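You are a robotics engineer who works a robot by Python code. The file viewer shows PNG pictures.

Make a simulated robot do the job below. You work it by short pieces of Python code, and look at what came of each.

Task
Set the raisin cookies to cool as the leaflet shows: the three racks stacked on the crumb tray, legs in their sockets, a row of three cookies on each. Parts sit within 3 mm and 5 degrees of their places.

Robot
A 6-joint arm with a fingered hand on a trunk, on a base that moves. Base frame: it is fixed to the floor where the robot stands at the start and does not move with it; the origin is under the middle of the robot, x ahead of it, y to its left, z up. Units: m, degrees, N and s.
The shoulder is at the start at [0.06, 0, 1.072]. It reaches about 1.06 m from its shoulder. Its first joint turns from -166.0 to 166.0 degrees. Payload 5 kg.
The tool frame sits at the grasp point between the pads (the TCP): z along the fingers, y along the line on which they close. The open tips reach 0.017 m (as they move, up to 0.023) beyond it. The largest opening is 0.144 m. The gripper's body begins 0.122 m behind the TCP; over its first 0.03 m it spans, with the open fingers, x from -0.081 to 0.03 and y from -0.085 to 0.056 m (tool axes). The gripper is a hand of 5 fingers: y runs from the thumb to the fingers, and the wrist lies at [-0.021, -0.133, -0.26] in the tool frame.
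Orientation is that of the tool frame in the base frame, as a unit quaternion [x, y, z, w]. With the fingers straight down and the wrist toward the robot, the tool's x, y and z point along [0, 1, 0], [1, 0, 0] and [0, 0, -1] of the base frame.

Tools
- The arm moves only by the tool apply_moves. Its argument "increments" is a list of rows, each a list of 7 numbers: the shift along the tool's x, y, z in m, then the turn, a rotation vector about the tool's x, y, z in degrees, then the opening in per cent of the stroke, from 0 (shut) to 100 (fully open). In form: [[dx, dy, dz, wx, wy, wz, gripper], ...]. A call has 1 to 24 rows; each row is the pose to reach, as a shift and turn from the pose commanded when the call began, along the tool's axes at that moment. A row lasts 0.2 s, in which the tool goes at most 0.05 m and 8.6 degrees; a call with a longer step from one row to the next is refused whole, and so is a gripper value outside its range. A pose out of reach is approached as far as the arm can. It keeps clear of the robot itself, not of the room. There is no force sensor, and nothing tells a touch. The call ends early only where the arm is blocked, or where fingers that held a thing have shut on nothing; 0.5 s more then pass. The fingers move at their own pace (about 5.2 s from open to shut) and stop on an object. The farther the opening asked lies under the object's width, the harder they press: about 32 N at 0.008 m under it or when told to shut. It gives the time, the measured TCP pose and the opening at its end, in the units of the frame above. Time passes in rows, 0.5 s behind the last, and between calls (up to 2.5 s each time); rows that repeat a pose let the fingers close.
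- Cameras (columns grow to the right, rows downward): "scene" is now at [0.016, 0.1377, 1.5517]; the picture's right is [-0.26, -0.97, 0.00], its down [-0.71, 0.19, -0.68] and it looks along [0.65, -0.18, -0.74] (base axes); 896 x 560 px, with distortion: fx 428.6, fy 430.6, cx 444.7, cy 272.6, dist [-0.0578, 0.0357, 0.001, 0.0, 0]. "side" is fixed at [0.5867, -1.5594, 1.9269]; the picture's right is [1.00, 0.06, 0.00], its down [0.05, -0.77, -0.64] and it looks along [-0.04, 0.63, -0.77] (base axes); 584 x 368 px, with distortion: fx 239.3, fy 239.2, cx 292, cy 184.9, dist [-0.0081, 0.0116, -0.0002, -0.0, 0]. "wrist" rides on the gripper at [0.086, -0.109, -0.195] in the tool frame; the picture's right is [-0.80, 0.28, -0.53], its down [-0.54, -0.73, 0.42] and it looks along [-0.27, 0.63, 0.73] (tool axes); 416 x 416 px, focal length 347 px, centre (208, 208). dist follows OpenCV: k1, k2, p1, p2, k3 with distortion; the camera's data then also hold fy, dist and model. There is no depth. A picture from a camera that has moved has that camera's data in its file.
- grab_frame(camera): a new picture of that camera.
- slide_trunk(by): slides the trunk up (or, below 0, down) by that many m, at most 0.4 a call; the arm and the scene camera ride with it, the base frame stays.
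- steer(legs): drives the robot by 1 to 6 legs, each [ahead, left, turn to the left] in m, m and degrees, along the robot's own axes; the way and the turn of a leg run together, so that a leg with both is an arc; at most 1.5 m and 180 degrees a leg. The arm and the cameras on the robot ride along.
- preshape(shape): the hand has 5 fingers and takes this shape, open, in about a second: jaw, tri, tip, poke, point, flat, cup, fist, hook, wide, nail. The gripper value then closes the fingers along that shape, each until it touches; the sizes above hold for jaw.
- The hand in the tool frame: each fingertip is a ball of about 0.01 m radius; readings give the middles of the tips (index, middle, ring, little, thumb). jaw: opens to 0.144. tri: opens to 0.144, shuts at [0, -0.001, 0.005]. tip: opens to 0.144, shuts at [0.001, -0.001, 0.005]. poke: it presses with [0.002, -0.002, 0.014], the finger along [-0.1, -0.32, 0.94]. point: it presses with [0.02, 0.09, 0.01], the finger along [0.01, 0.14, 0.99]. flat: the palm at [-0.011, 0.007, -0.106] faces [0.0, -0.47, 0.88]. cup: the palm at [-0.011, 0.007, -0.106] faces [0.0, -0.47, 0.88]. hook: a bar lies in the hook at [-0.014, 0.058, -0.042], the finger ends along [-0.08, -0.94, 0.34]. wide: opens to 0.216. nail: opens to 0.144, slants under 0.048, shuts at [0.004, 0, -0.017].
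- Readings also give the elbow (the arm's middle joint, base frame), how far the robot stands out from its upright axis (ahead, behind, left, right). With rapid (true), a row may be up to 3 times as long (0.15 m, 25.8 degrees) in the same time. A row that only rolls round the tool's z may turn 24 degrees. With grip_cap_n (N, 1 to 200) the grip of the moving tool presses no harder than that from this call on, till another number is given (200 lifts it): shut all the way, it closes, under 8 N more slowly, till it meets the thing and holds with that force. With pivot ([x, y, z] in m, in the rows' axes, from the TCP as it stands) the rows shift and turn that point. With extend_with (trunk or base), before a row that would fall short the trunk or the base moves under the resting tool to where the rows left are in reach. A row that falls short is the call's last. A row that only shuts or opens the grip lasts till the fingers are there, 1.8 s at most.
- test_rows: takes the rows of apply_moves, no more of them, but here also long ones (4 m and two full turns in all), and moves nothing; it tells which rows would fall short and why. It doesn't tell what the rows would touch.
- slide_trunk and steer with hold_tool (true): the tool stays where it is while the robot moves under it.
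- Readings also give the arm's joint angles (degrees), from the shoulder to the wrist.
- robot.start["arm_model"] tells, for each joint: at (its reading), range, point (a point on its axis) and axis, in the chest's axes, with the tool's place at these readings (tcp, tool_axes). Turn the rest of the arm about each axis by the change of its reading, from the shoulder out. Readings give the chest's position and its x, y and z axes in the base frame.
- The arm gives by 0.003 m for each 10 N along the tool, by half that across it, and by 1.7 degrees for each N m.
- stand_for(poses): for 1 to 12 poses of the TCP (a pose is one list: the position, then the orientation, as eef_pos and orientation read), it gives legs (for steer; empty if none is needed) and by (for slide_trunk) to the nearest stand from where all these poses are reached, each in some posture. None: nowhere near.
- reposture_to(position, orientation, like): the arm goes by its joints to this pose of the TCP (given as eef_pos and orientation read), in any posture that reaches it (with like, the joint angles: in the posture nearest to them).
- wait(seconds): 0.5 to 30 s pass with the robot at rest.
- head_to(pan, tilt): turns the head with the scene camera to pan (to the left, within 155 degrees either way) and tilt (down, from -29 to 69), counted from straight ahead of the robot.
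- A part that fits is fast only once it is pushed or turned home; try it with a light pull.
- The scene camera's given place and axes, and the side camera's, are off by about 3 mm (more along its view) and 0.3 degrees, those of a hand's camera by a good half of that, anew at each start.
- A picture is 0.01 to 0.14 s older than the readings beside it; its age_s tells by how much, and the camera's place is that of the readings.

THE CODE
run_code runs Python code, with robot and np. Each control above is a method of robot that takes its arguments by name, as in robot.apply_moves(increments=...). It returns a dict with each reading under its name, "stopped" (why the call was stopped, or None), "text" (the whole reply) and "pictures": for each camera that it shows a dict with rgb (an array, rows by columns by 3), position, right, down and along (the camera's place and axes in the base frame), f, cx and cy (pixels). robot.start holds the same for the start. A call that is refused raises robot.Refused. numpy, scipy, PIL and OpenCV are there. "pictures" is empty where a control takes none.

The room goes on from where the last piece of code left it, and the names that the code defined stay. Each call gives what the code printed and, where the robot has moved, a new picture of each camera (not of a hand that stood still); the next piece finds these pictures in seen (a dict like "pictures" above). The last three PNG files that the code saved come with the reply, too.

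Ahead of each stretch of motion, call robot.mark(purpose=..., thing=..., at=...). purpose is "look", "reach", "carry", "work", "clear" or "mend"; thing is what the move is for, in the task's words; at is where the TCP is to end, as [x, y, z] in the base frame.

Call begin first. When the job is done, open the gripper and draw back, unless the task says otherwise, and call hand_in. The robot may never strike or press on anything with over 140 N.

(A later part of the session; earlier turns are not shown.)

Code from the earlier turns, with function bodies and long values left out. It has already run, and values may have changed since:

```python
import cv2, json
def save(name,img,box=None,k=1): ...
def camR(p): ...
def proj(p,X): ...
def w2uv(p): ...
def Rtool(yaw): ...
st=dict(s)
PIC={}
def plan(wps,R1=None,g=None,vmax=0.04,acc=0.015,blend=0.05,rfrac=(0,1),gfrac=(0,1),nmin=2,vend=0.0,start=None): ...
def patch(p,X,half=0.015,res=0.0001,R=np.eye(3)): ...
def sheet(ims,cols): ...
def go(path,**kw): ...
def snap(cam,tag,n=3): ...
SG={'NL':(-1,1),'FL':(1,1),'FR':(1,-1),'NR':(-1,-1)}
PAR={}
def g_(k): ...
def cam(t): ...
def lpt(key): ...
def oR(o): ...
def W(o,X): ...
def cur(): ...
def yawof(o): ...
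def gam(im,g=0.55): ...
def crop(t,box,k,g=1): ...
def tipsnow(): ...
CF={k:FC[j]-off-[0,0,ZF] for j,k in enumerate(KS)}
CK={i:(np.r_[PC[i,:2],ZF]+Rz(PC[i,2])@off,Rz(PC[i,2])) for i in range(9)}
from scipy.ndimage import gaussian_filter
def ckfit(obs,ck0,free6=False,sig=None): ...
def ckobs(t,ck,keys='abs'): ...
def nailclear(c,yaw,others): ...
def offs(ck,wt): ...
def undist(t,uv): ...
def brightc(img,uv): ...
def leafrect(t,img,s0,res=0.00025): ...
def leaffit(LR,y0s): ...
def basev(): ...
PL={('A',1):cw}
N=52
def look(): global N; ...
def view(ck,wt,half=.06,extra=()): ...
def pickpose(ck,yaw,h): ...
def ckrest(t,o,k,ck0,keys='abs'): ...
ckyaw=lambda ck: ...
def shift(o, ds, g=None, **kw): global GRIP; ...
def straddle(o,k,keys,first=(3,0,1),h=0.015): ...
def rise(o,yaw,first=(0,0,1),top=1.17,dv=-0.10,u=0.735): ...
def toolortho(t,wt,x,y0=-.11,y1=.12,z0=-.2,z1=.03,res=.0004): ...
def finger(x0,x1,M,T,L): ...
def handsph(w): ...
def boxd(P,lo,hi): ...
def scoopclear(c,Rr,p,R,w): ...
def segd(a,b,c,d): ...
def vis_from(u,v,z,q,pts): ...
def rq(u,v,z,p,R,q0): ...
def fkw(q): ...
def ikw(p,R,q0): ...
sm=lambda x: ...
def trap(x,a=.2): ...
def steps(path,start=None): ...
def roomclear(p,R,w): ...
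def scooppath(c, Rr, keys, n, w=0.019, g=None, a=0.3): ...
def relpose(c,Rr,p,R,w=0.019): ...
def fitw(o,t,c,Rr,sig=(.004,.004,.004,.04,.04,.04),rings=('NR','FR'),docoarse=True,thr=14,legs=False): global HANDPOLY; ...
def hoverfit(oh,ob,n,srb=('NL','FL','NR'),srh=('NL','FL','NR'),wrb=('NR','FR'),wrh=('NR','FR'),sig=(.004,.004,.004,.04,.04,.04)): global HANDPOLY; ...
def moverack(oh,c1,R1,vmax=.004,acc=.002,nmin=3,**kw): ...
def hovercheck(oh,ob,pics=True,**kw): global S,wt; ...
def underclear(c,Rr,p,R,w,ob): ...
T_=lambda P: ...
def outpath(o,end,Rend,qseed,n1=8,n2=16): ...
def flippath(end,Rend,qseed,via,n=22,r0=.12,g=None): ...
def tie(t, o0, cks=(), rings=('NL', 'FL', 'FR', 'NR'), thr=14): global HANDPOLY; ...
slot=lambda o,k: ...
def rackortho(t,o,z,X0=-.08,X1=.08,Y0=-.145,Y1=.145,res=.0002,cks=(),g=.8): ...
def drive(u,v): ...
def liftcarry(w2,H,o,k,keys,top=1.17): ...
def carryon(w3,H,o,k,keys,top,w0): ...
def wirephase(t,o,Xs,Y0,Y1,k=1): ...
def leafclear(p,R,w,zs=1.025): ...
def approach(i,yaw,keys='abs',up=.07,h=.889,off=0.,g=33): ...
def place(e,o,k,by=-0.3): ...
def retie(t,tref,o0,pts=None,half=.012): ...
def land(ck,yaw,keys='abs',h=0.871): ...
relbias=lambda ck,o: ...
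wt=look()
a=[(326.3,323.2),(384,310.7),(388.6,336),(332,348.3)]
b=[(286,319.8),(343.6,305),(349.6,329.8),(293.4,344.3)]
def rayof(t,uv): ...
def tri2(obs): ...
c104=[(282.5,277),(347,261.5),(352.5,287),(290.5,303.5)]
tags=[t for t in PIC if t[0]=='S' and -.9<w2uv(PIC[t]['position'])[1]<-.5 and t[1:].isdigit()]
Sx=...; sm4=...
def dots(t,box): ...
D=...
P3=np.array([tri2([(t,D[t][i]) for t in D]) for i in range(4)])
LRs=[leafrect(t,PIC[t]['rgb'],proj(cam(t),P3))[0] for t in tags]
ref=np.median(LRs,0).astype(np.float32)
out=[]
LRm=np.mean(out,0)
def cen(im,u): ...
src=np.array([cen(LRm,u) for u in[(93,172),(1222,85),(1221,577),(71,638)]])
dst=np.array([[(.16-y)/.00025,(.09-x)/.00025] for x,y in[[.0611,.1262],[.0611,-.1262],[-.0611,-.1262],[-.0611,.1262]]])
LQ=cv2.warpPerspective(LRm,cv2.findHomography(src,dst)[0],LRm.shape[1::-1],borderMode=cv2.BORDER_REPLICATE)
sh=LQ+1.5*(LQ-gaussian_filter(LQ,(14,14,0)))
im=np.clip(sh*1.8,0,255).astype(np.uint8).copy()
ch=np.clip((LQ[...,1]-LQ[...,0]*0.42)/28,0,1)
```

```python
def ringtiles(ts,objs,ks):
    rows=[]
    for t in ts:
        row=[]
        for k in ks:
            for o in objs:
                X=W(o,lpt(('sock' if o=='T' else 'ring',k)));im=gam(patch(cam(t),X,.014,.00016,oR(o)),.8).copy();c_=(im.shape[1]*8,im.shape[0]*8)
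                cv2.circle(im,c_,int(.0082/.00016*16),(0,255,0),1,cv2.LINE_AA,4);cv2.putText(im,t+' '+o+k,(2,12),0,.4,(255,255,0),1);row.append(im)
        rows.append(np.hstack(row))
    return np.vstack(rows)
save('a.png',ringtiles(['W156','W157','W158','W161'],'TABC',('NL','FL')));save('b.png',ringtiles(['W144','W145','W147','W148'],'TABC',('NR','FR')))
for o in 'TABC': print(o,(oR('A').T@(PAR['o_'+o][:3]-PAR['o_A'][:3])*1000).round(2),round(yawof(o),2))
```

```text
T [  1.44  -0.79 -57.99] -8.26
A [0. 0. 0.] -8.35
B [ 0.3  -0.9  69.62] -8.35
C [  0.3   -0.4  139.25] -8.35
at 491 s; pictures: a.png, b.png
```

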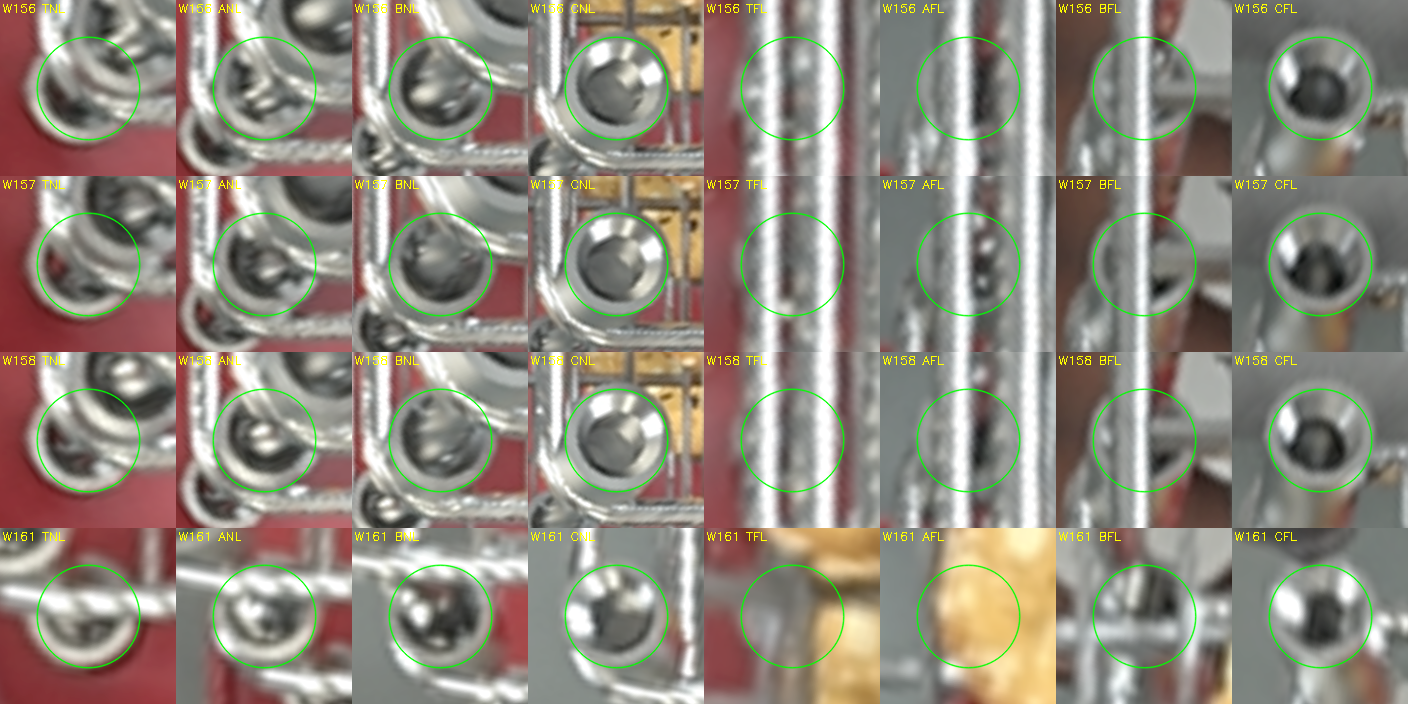

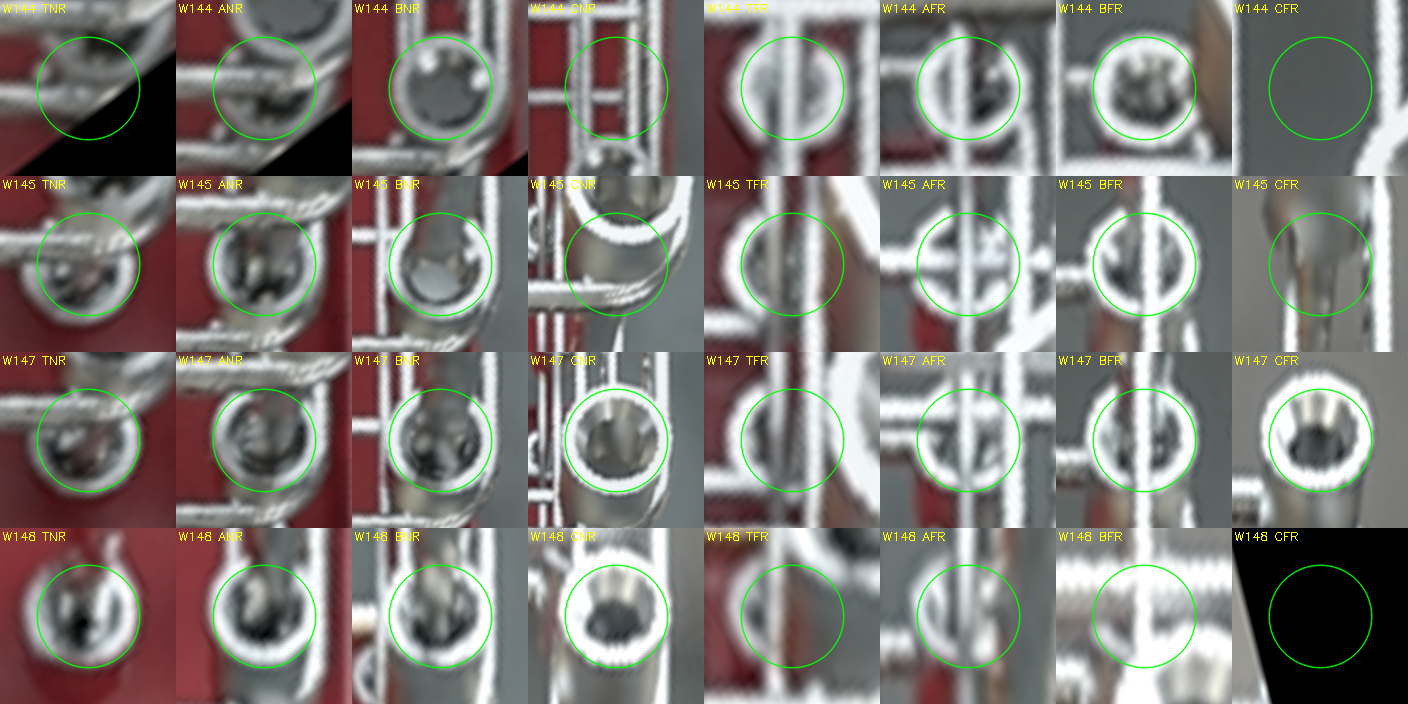

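```python
c1=ckrest(wt,'C',1,PL[('C',1)],'acs');PL[('C',1)]=c1
e,o_=straddle('C',1,'acs',first=(.4,0,1),h=0.0138)
```

```text
cookie 1 [-1.8 -0.4  0. ] yaw -97.7
t 493.5 rows 10 pos [0.8062, 0.2505, 1.0727] err mm [ 0.  -1.6 -0.2] rot err [-0.13  0.36  0.05] w 0.0452 q [8.2, 6.0, 0.0, 98.8, -0.6, 44.9, -29.5] chest [0.1556, 0.4269, 1.0507]
W173 tied 20 34 med res 0.55 moved [ 0.7 -0.  -1.5] [ 0.23  0.1  -0.09]
   cookie 1 [-0.8 -0.5  0. ] yaw -97.8
{'idx': np.float64(7.3), 'th': np.float64(12.6), 'lat': np.float64(0.4), 'h': array([11.8, 12.7])}
at 494 s; pictures: scene, wrist, side, b.png
```

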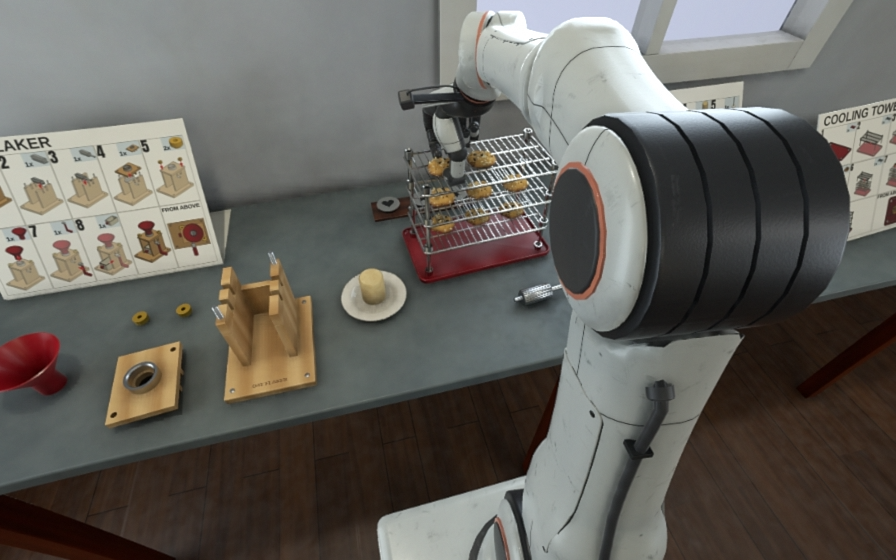

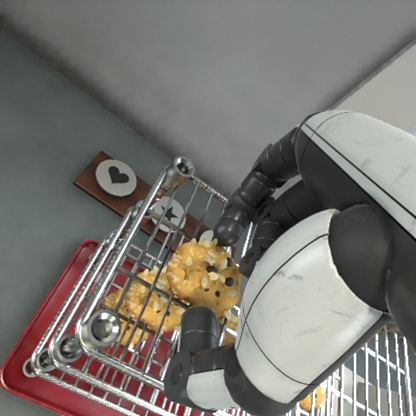

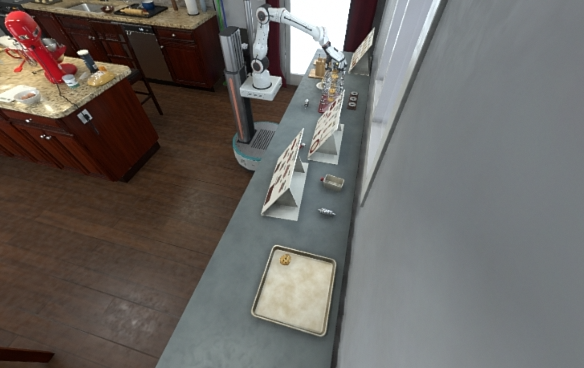

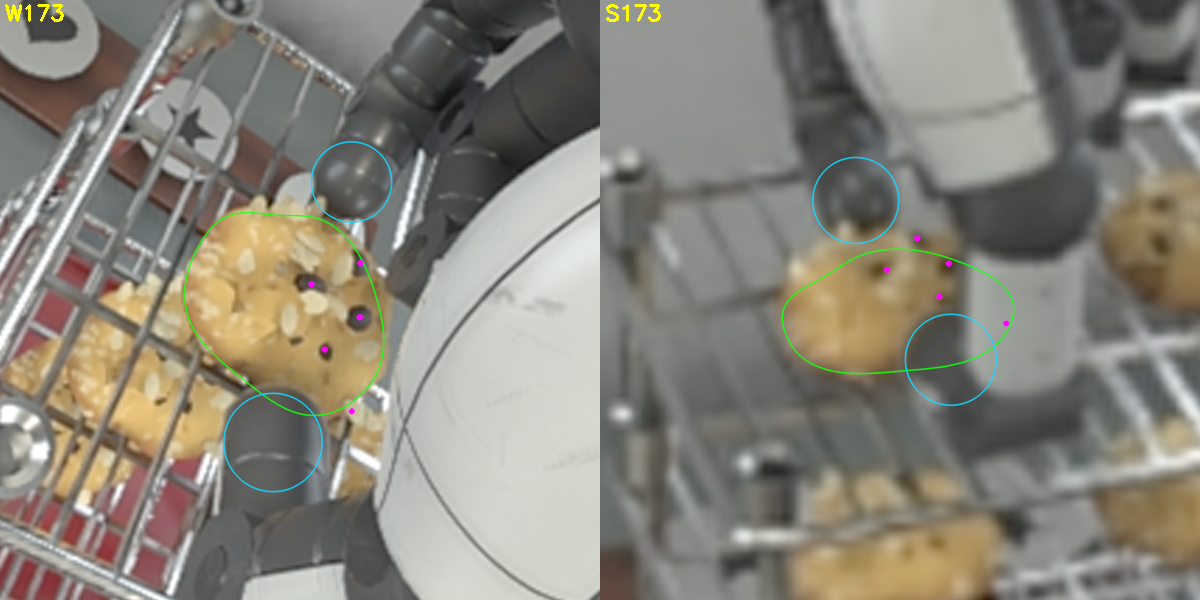

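```python
wref='W%d'%N
robot.mark(purpose='mend',thing='raisin cookie',at=(cur()[0]+oR('C')@[.0058,.0004,0]).tolist())
r=shift('C',[np.array((5.8,.5,.5))*f for f in(.5,.85,1)]);wt=look();retie(wt,wref,'C');c_=ckrest(wt,'C',1,PL[('C',1)],'acs');PL[('C',1)]=c_;print(offs(c_,wt));save('b.png',sheet(view(c_,wt,.07),2))
```

```text
t 494.4 None 0.0452
W174 retied [([-0.4, 0.4], 0.89), ([0.8, 0.6], 0.87)]
   cookie 1 [ 0.9 -0.5  0. ] yaw -97.9
{'idx': np.float64(10.6), 'th': np.float64(9.3), 'lat': np.float64(0.6), 'h': array([12.9, 13.9])}
at 494 s; pictures: scene, wrist, side, b.png
```

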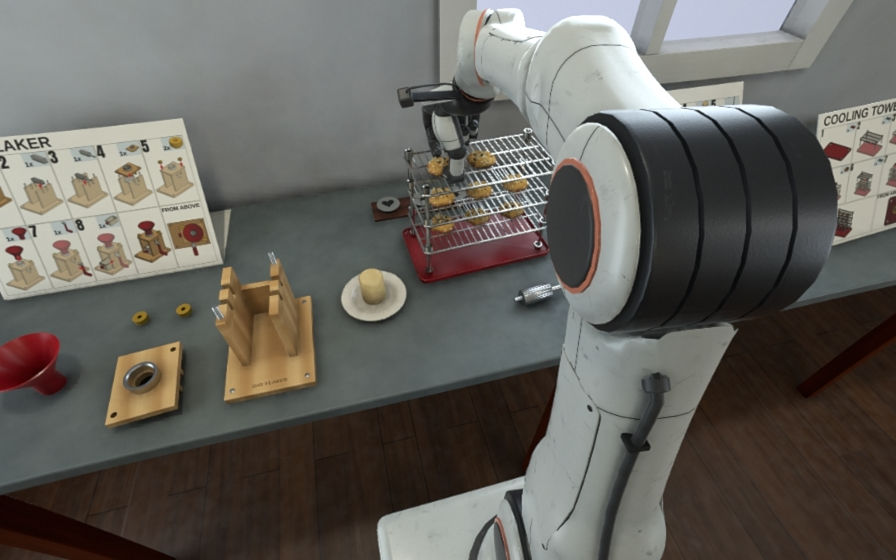

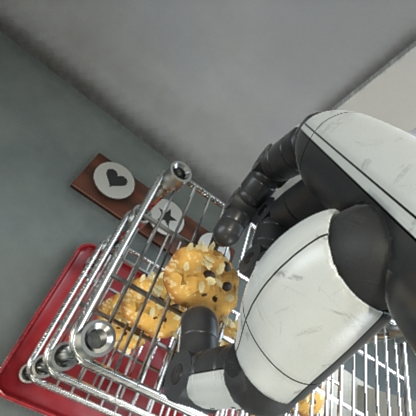

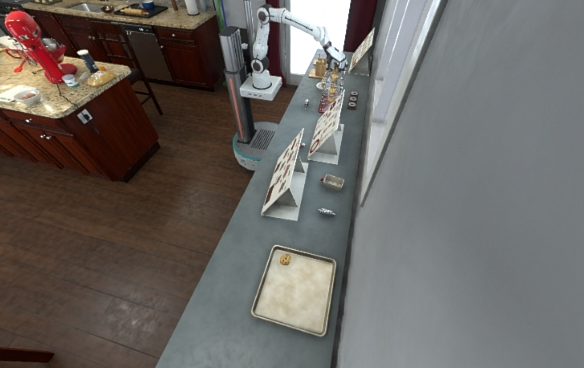

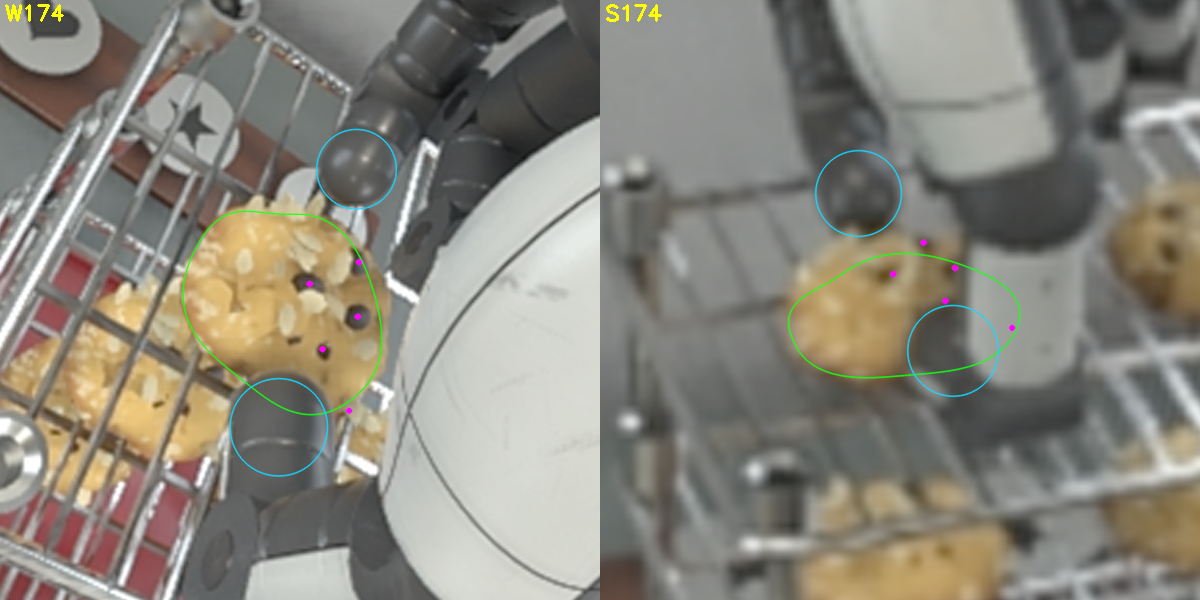

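```python
I,YAW,KEYS=0,-30,'abs'
c_=CK[0]
for _ in range(2): c_=ckfit(ckobs('W162',c_,'abcs'),c_)
print(((c_[0]-CK[0][0])*1000).round(1),ckyaw(c_));CK[0]=(CK[0][0],c_[1])
wt=rise('C',YAW,first=(-2.8,0,1),top=1.175,u=0.735,dv=-0.07);S='S%d'%N
tie(wt,'C',list(PL.values()))
for k,ks in((1,'abs'),(0,'abc')):
    try: ckrest(wt,'C',k,PL[('C',k)],ks)
    except Exception as e_: print(k,'hidden')
save('a.png',rackortho(wt,'C',0,res=.00025));save('b.png',rackortho(S,'C',0,res=.00025))
save('c.png',np.hstack([toolortho('S35','W35',0,-.1,.1,-.12,.03,.0003),cv2.resize(PIC['W35']['rgb'],(500,500))]))
```

```text
[-1.2  0.3  0. ] -136.3067769709241
t 496.5 rows 9 pos [0.7953, 0.2238, 1.1728] err mm [-1.5 -0.7 -0.9] rot err [ 0.28 -0.41 -0.07] w 0.0452 q [5.9, 3.4, 0.0, 87.9, -25.5, 60.4, -0.2] chest [0.1555, 0.427, 1.0507]
W175 tied 28 50 med res 0.53 moved [ 0.4 -0.2  0.3] [ 0.02 -0.1  -0.15]
   cookie 1 [-0.2 -0.5 -0. ] yaw -96.2
   cookie 0 [-1.9 -3.3  0. ] yaw 46.3
at 497 s; pictures: scene, wrist, side, a.png, b.png, c.png
```

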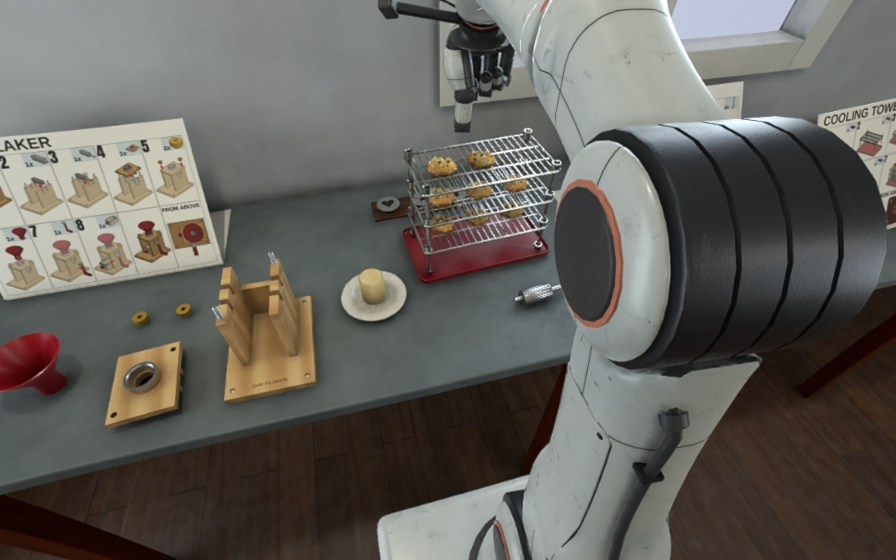

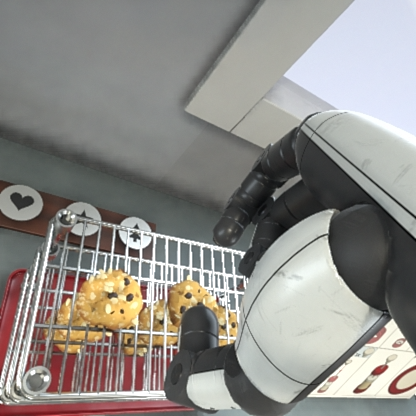

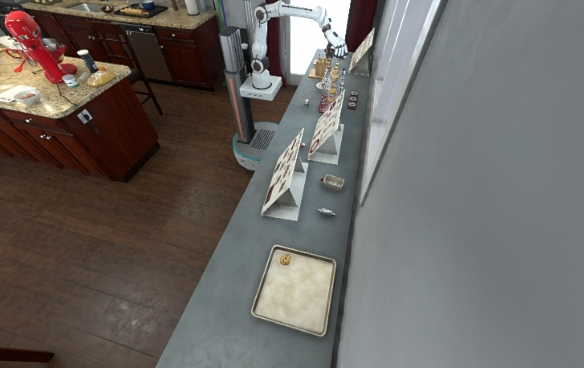

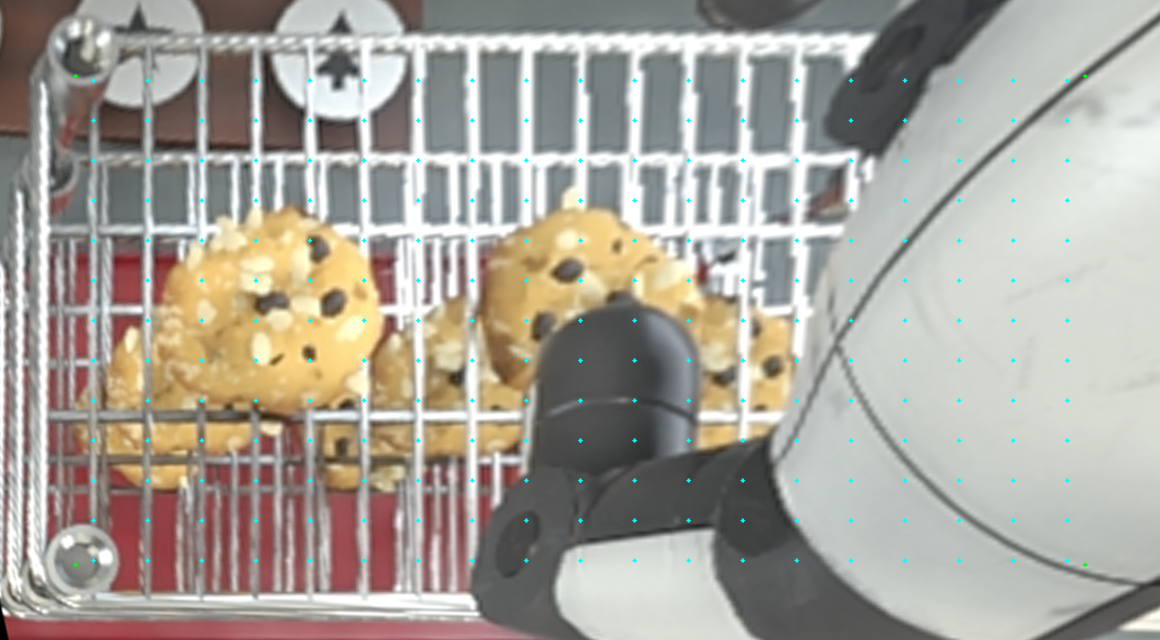

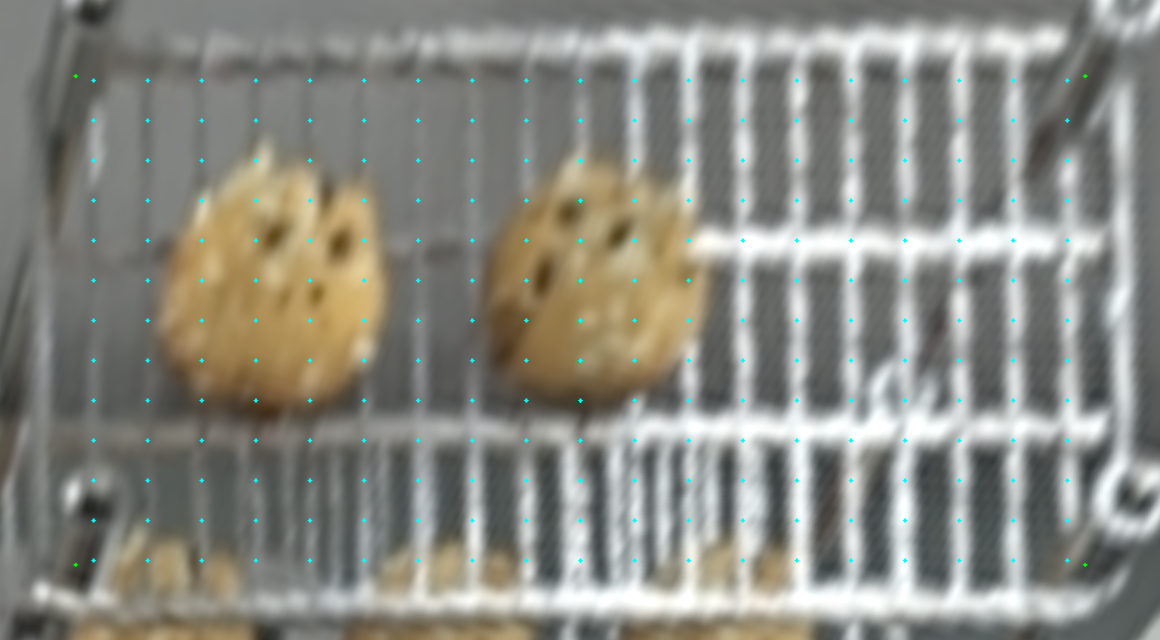

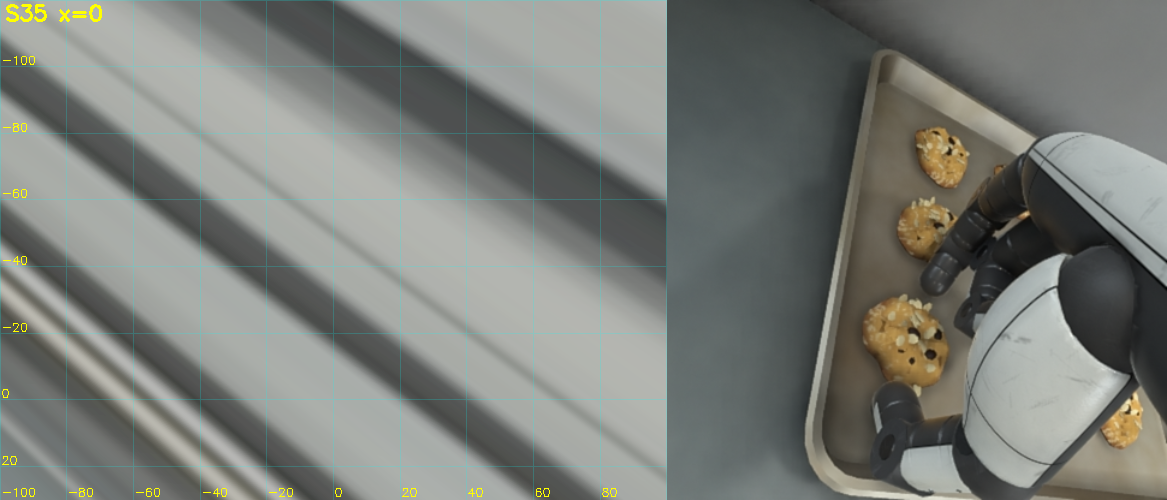

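```python
print('raisin a off, px',(ckobs(wt,PL[('C',0)],'a')[0][2]-proj(cam(wt),PL[('C',0)][0]+PL[('C',0)][1]@CF['a'])[0]).round(1))
robot.mark(purpose='reach',thing='raisin cookie',at=pickpose(CK[I],YAW,.8697)[0].tolist())
r=drive(0.055,-0.94);print(basev())
if not r['stopped']: ck=approach(I,YAW,KEYS,h=.901,off=.003,g=40);print(st['fingertips'])
```

```text
raisin a off, px [ 0.2 -0.4]
{'stopped': None, 't': 503.4, 'eef_pos': [0.4862, -1.1618, 1.1738], 'orientation': [0.87, 0.493, 0.007, 0.005], 'grip_width': 0.0452, 'joint angles': [5.9, 3.5, 0.0, 87.8, -25.5, 60.4, -0.5], 'robot x, y, heading': [-0.1506, -0.9517, -12.4], 'chest position': [-0.1509, -0.9494, 1.0514]}
[ 0.0431 -0.9604]
t 506.9 rows 12 pos [0.5362, -1.1372, 0.8853] err mm [-0.1 -1.2  0.5] rot err [-0.03 -0.02 -0.07] w 0.0573 q [1.6, 21.6, 0.0, 106.5, -38.5, 20.8, 39.5] chest [-0.1505, -0.9488, 1.0515]
W176 [-1.5 -0.1  0. ] {'idx': np.float64(17.8), 'th': np.float64(12.6), 'lat': np.float64(1.8), 'h': array([29.1, 30.7])}
[[-0.0001, 0.0389, -0.0068], [-0.0125, -0.006, -0.0665], [-0.0353, -0.0105, -0.0799], [-0.0512, -0.0124, -0.0879], [0.0009, -0.0402, -0.0094]]
at 507 s; pictures: scene, wrist, side, a.png
```

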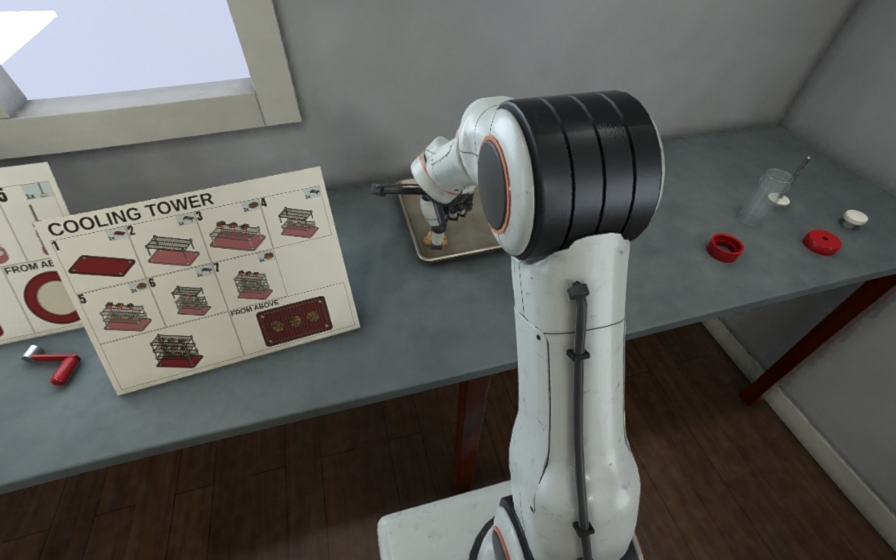

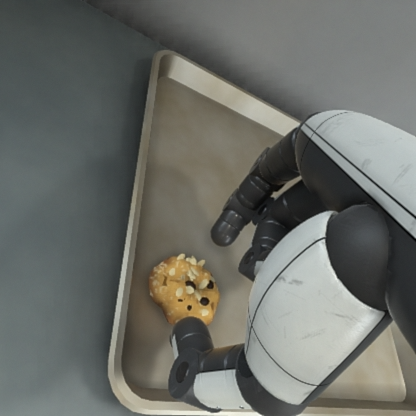

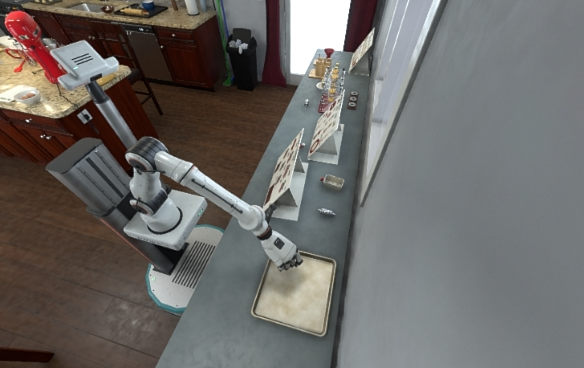

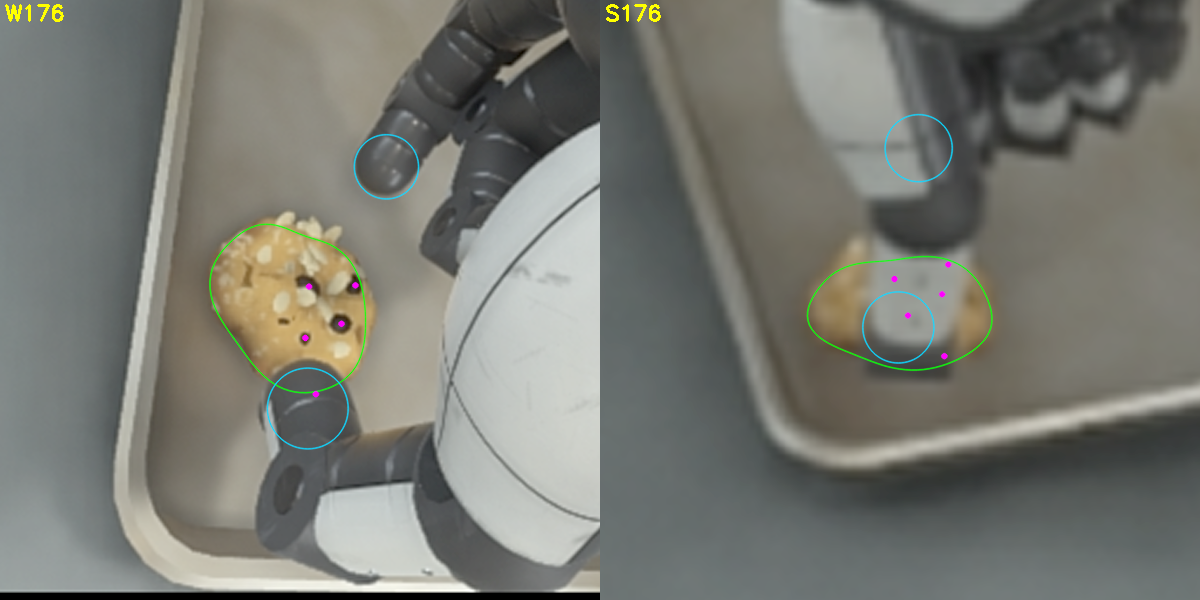

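```python
p0,R0=cur();Ry=Rtool(YAW);pa=p0+Ry@[.0015,.001,0]-[0,0,.016];pb=pa+Ry@[0,.019,0]
robot.mark(purpose='work',thing='raisin cookie',at=pb.tolist())
path=plan([pa,pb],vmax=.006,acc=.004,blend=.004);path+=[(pb-Ry@[0,.004,0],R0,40),(pb-Ry@[0,.007,0],R0,36),(pb-Ry@[0,.0075,0],R0,33)]
r=go(path);wt=look();c_=(ck[0]+Ry@[0,.0155,0],ck[1])
save('b.png',sheet(view(c_,wt,.09),2))
for _ in range(3): c_=ckfit(ckobs(wt,c_,KEYS),c_)
print((Ry.T@(c_[0]-ck[0])*1000).round(1),round(ckyaw(c_),1),offs(c_,wt),nailclear(c_[0],YAW,set()));save('a.png',sheet(view(c_,wt,.09),2))
```

```text
t 510.3 rows 11 pos [0.5489, -1.1405, 0.8688] err mm [ 1.6 -1.4 -0.1] rot err [-0.08 -0.02 -0.06] w 0.0439 q [1.7, 24.9, 0.0, 104.1, -39.7, 19.9, 41.2] chest [-0.1505, -0.9488, 1.0515]
[-4.4 10.1 -0. ] -118.8 {'idx': np.float64(12.5), 'th': np.float64(0.7), 'lat': np.float64(-4.9), 'h': array([20.7, 21.6])} (0, 50)
at 510 s; pictures: scene, wrist, side, b.png, a.png
```

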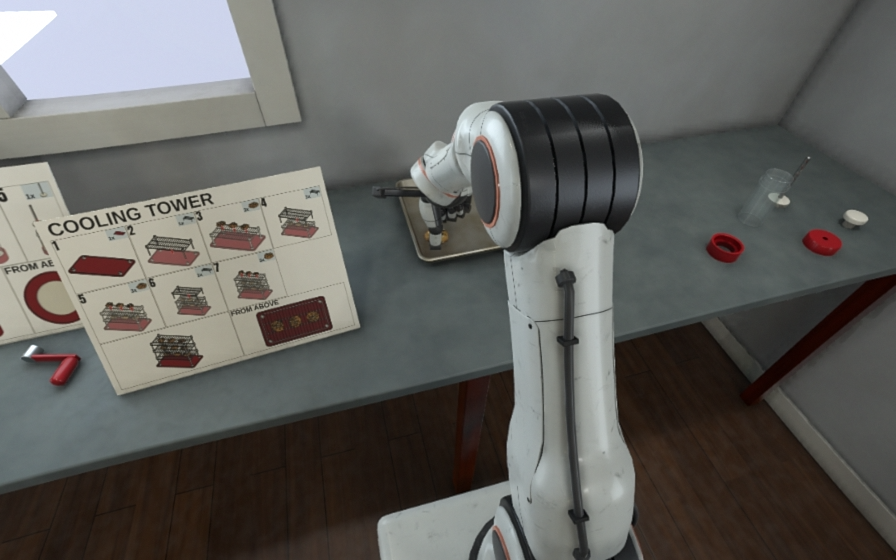

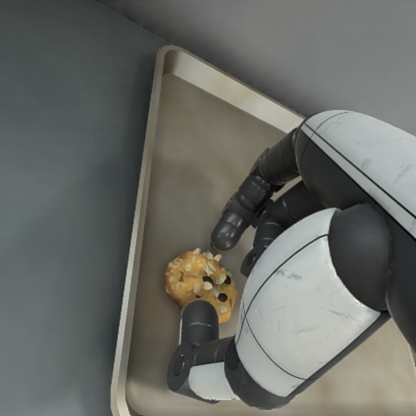

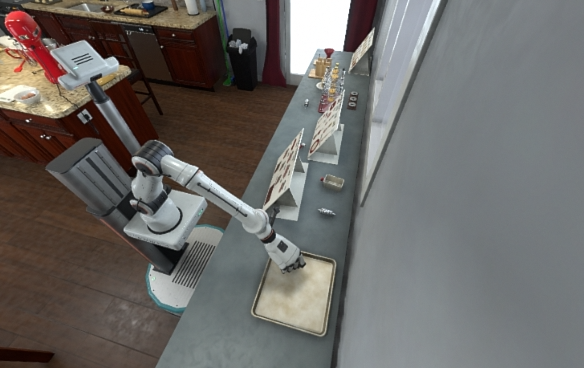

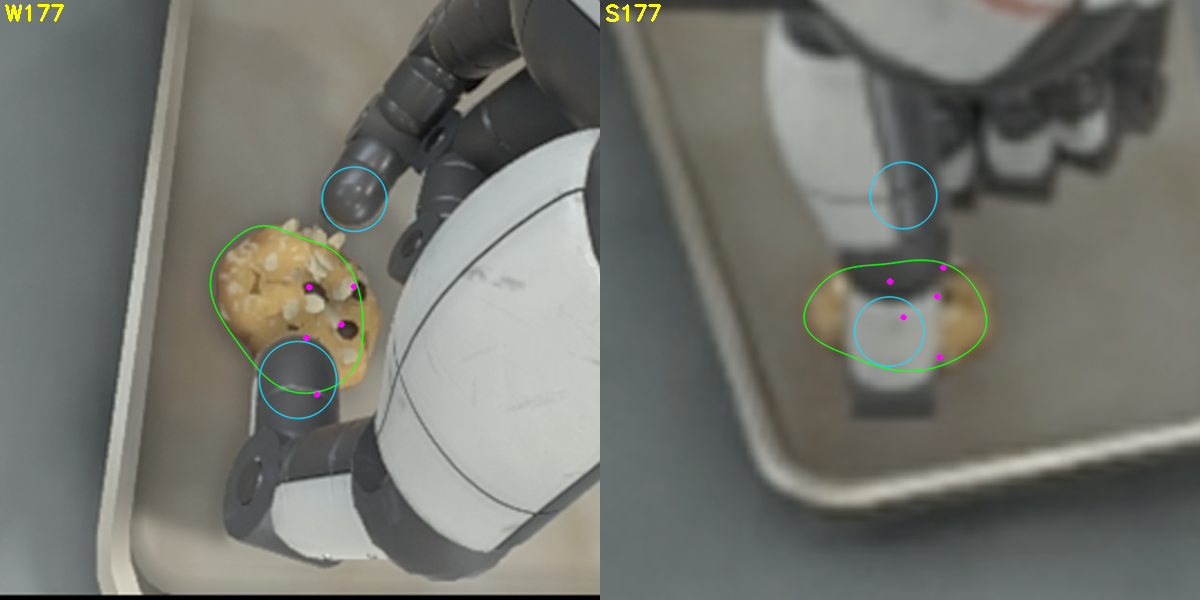

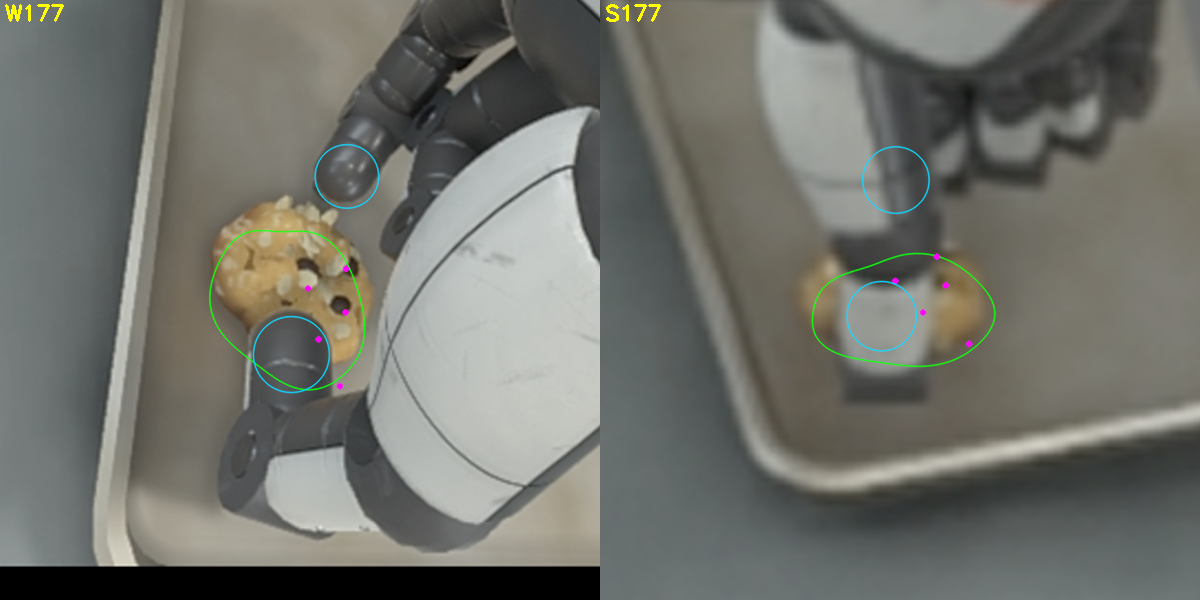

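```python
c_=(ck[0]+Ry@[-.002,.015,0],ck[1])
for _ in range(3): c_=ckfit(ckobs(wt,c_,'abc'),c_)
print((Ry.T@(c_[0]-ck[0])*1000).round(1),round(ckyaw(c_),1),offs(c_,wt),[(y,nailclear(c_[0],y,set())) for y in(-35,-30,-25)]);save('a.png',sheet(view(c_,wt,.09),2))
print(st['fingertips'],tipsnow().round(4).tolist())
snap('wrist','Wtmp');save('b.png',np.hstack([crop(t,(140,190,280,416),3) for t in(wt,'Wtmp','W175')]))
```

```text
[-2.8 16.  -0. ] -139.3 {'idx': np.float64(8.5), 'th': np.float64(5.1), 'lat': np.float64(-3.3), 'h': array([20.7, 21.6])} [(-35, (7, 50)), (-30, (5, 50)), (-25, (4, 50))]
[[0.0014, 0.0299, -0.0146], [-0.0112, -0.0062, -0.07], [-0.0349, -0.0098, -0.0821], [-0.0508, -0.011, -0.0898], [0.0017, -0.031, -0.0163]] [[0.0031, 0.0299, -0.0149], [-0.011, -0.0074, -0.0694], [-0.0341, -0.0112, -0.0814], [-0.0499, -0.0124, -0.0894], [0.0031, -0.0337, -0.0158]]
at 510 s; pictures: scene, wrist, side, a.png, b.png
```

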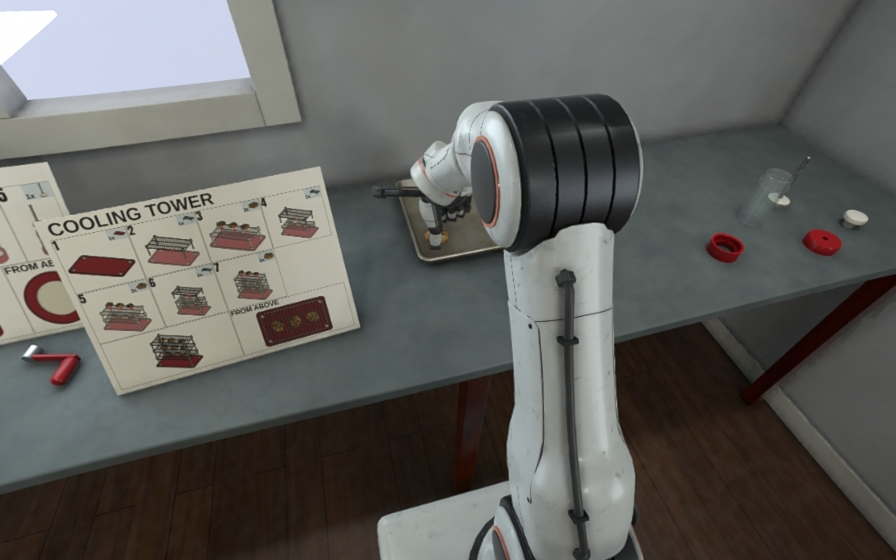

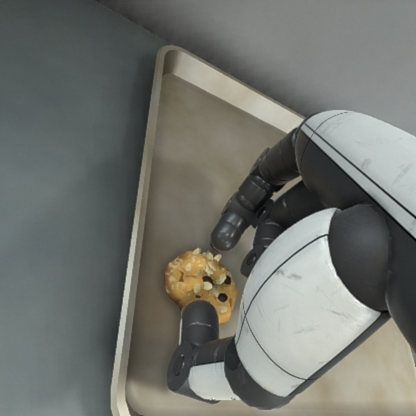

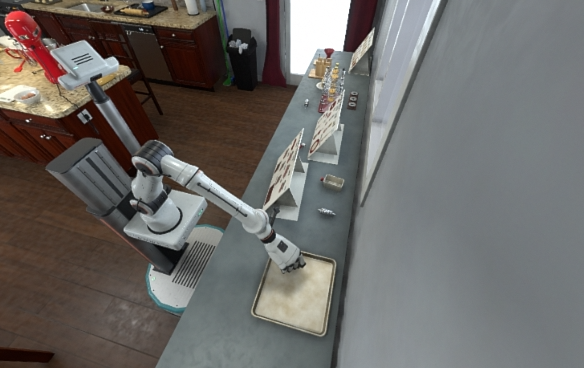

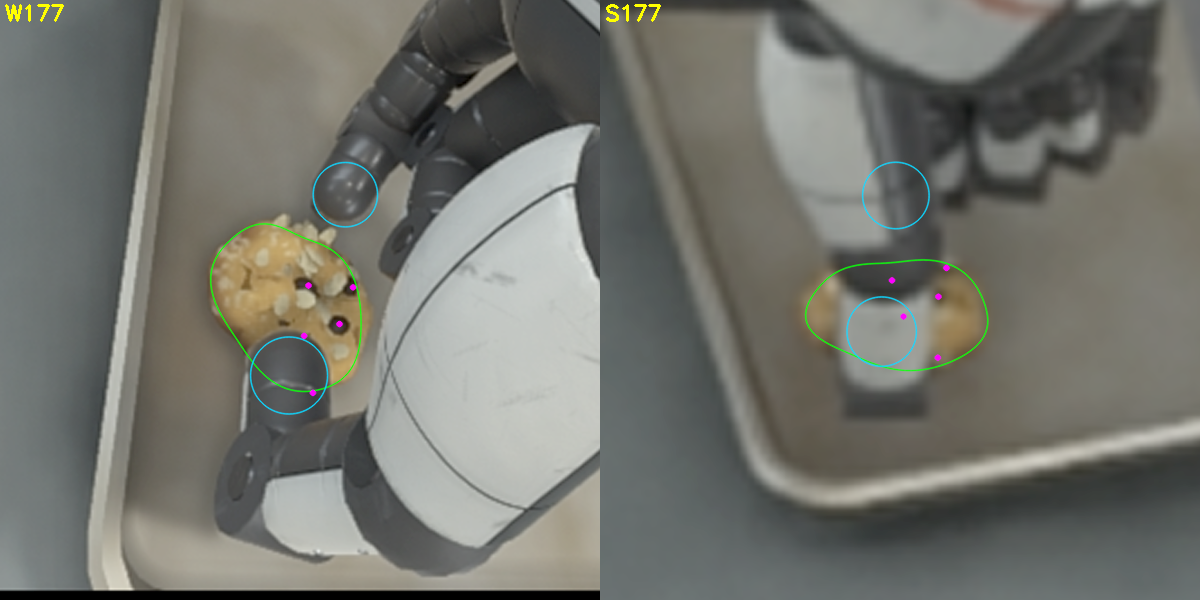

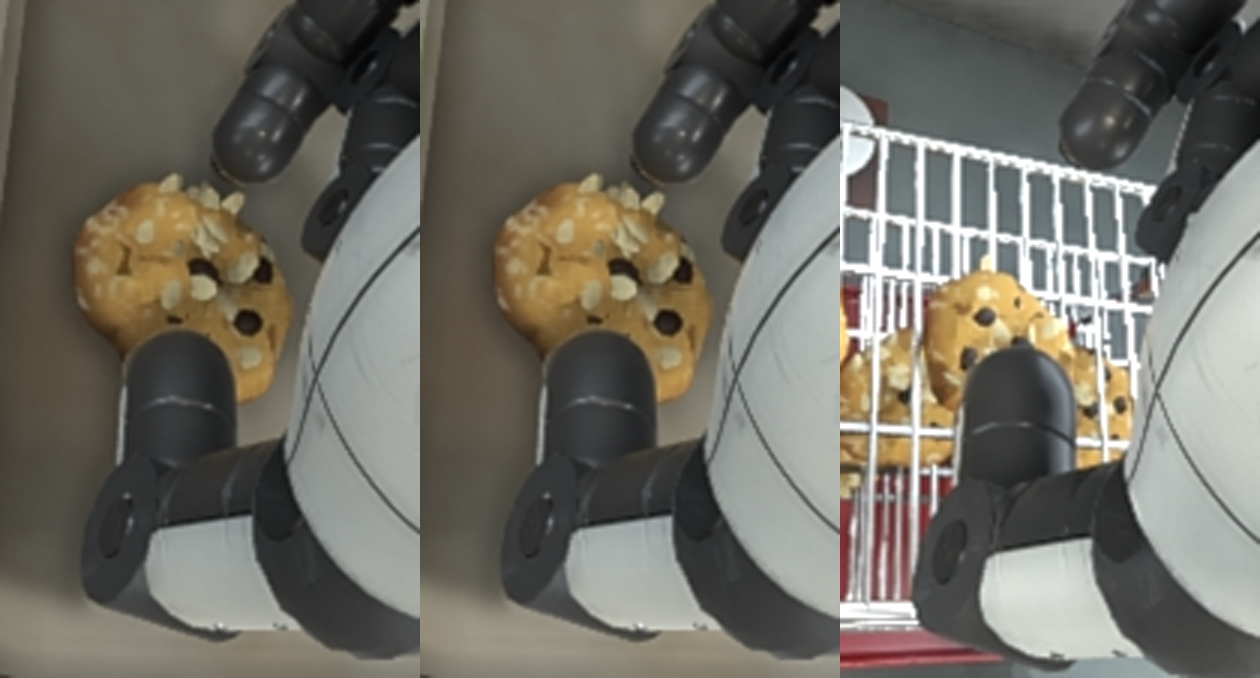

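```python
ck=c_;YAW=-32;KEYS='abc'
tg,R=pickpose(ck,YAW,.886);robot.mark(purpose='reach',thing='raisin cookie',at=pickpose(ck,YAW,.8697)[0].tolist())
path=[(p,R_,35.3) for p,R_,g in plan([tg],R,vmax=.004,acc=.003,nmin=3)];r=go(path);wt=look()
for _ in range(2): ck=ckfit(ckobs(wt,ck,'abc'),ck)
print(offs(ck,wt),st['fingertips'],tipsnow().round(4).tolist());save('a.png',sheet(view(ck,wt,.09),2));save('b.png',np.hstack([crop(t,(140,190,280,416),3) for t in('Wtmp',wt,'W175')]))
```

```text
t 511.3 rows 3 pos [0.543, -1.1427, 0.87] err mm [-1.   1.3  1.2] rot err [-0.03 -0.06  0.11] w 0.0503 q [1.6, 24.2, 0.0, 105.1, -42.7, 20.6, 45.3] chest [-0.1505, -0.9488, 1.0515]
{'idx': np.float64(7.7), 'th': np.float64(16.4), 'lat': np.float64(1.5), 'h': array([21.9, 21.9])} [[0.0009, 0.0356, -0.0139], [-0.012, -0.0067, -0.0673], [-0.0362, -0.0099, -0.0793], [-0.0522, -0.0122, -0.0888], [0.0016, -0.0371, -0.0148]] [[0.0019, 0.0356, -0.012], [-0.0115, -0.006, -0.0655], [-0.0353, -0.0099, -0.0776], [-0.0516, -0.0114, -0.0866], [0.0014, -0.0371, -0.0129]]
at 511 s; pictures: scene, wrist, side, a.png, b.png
```

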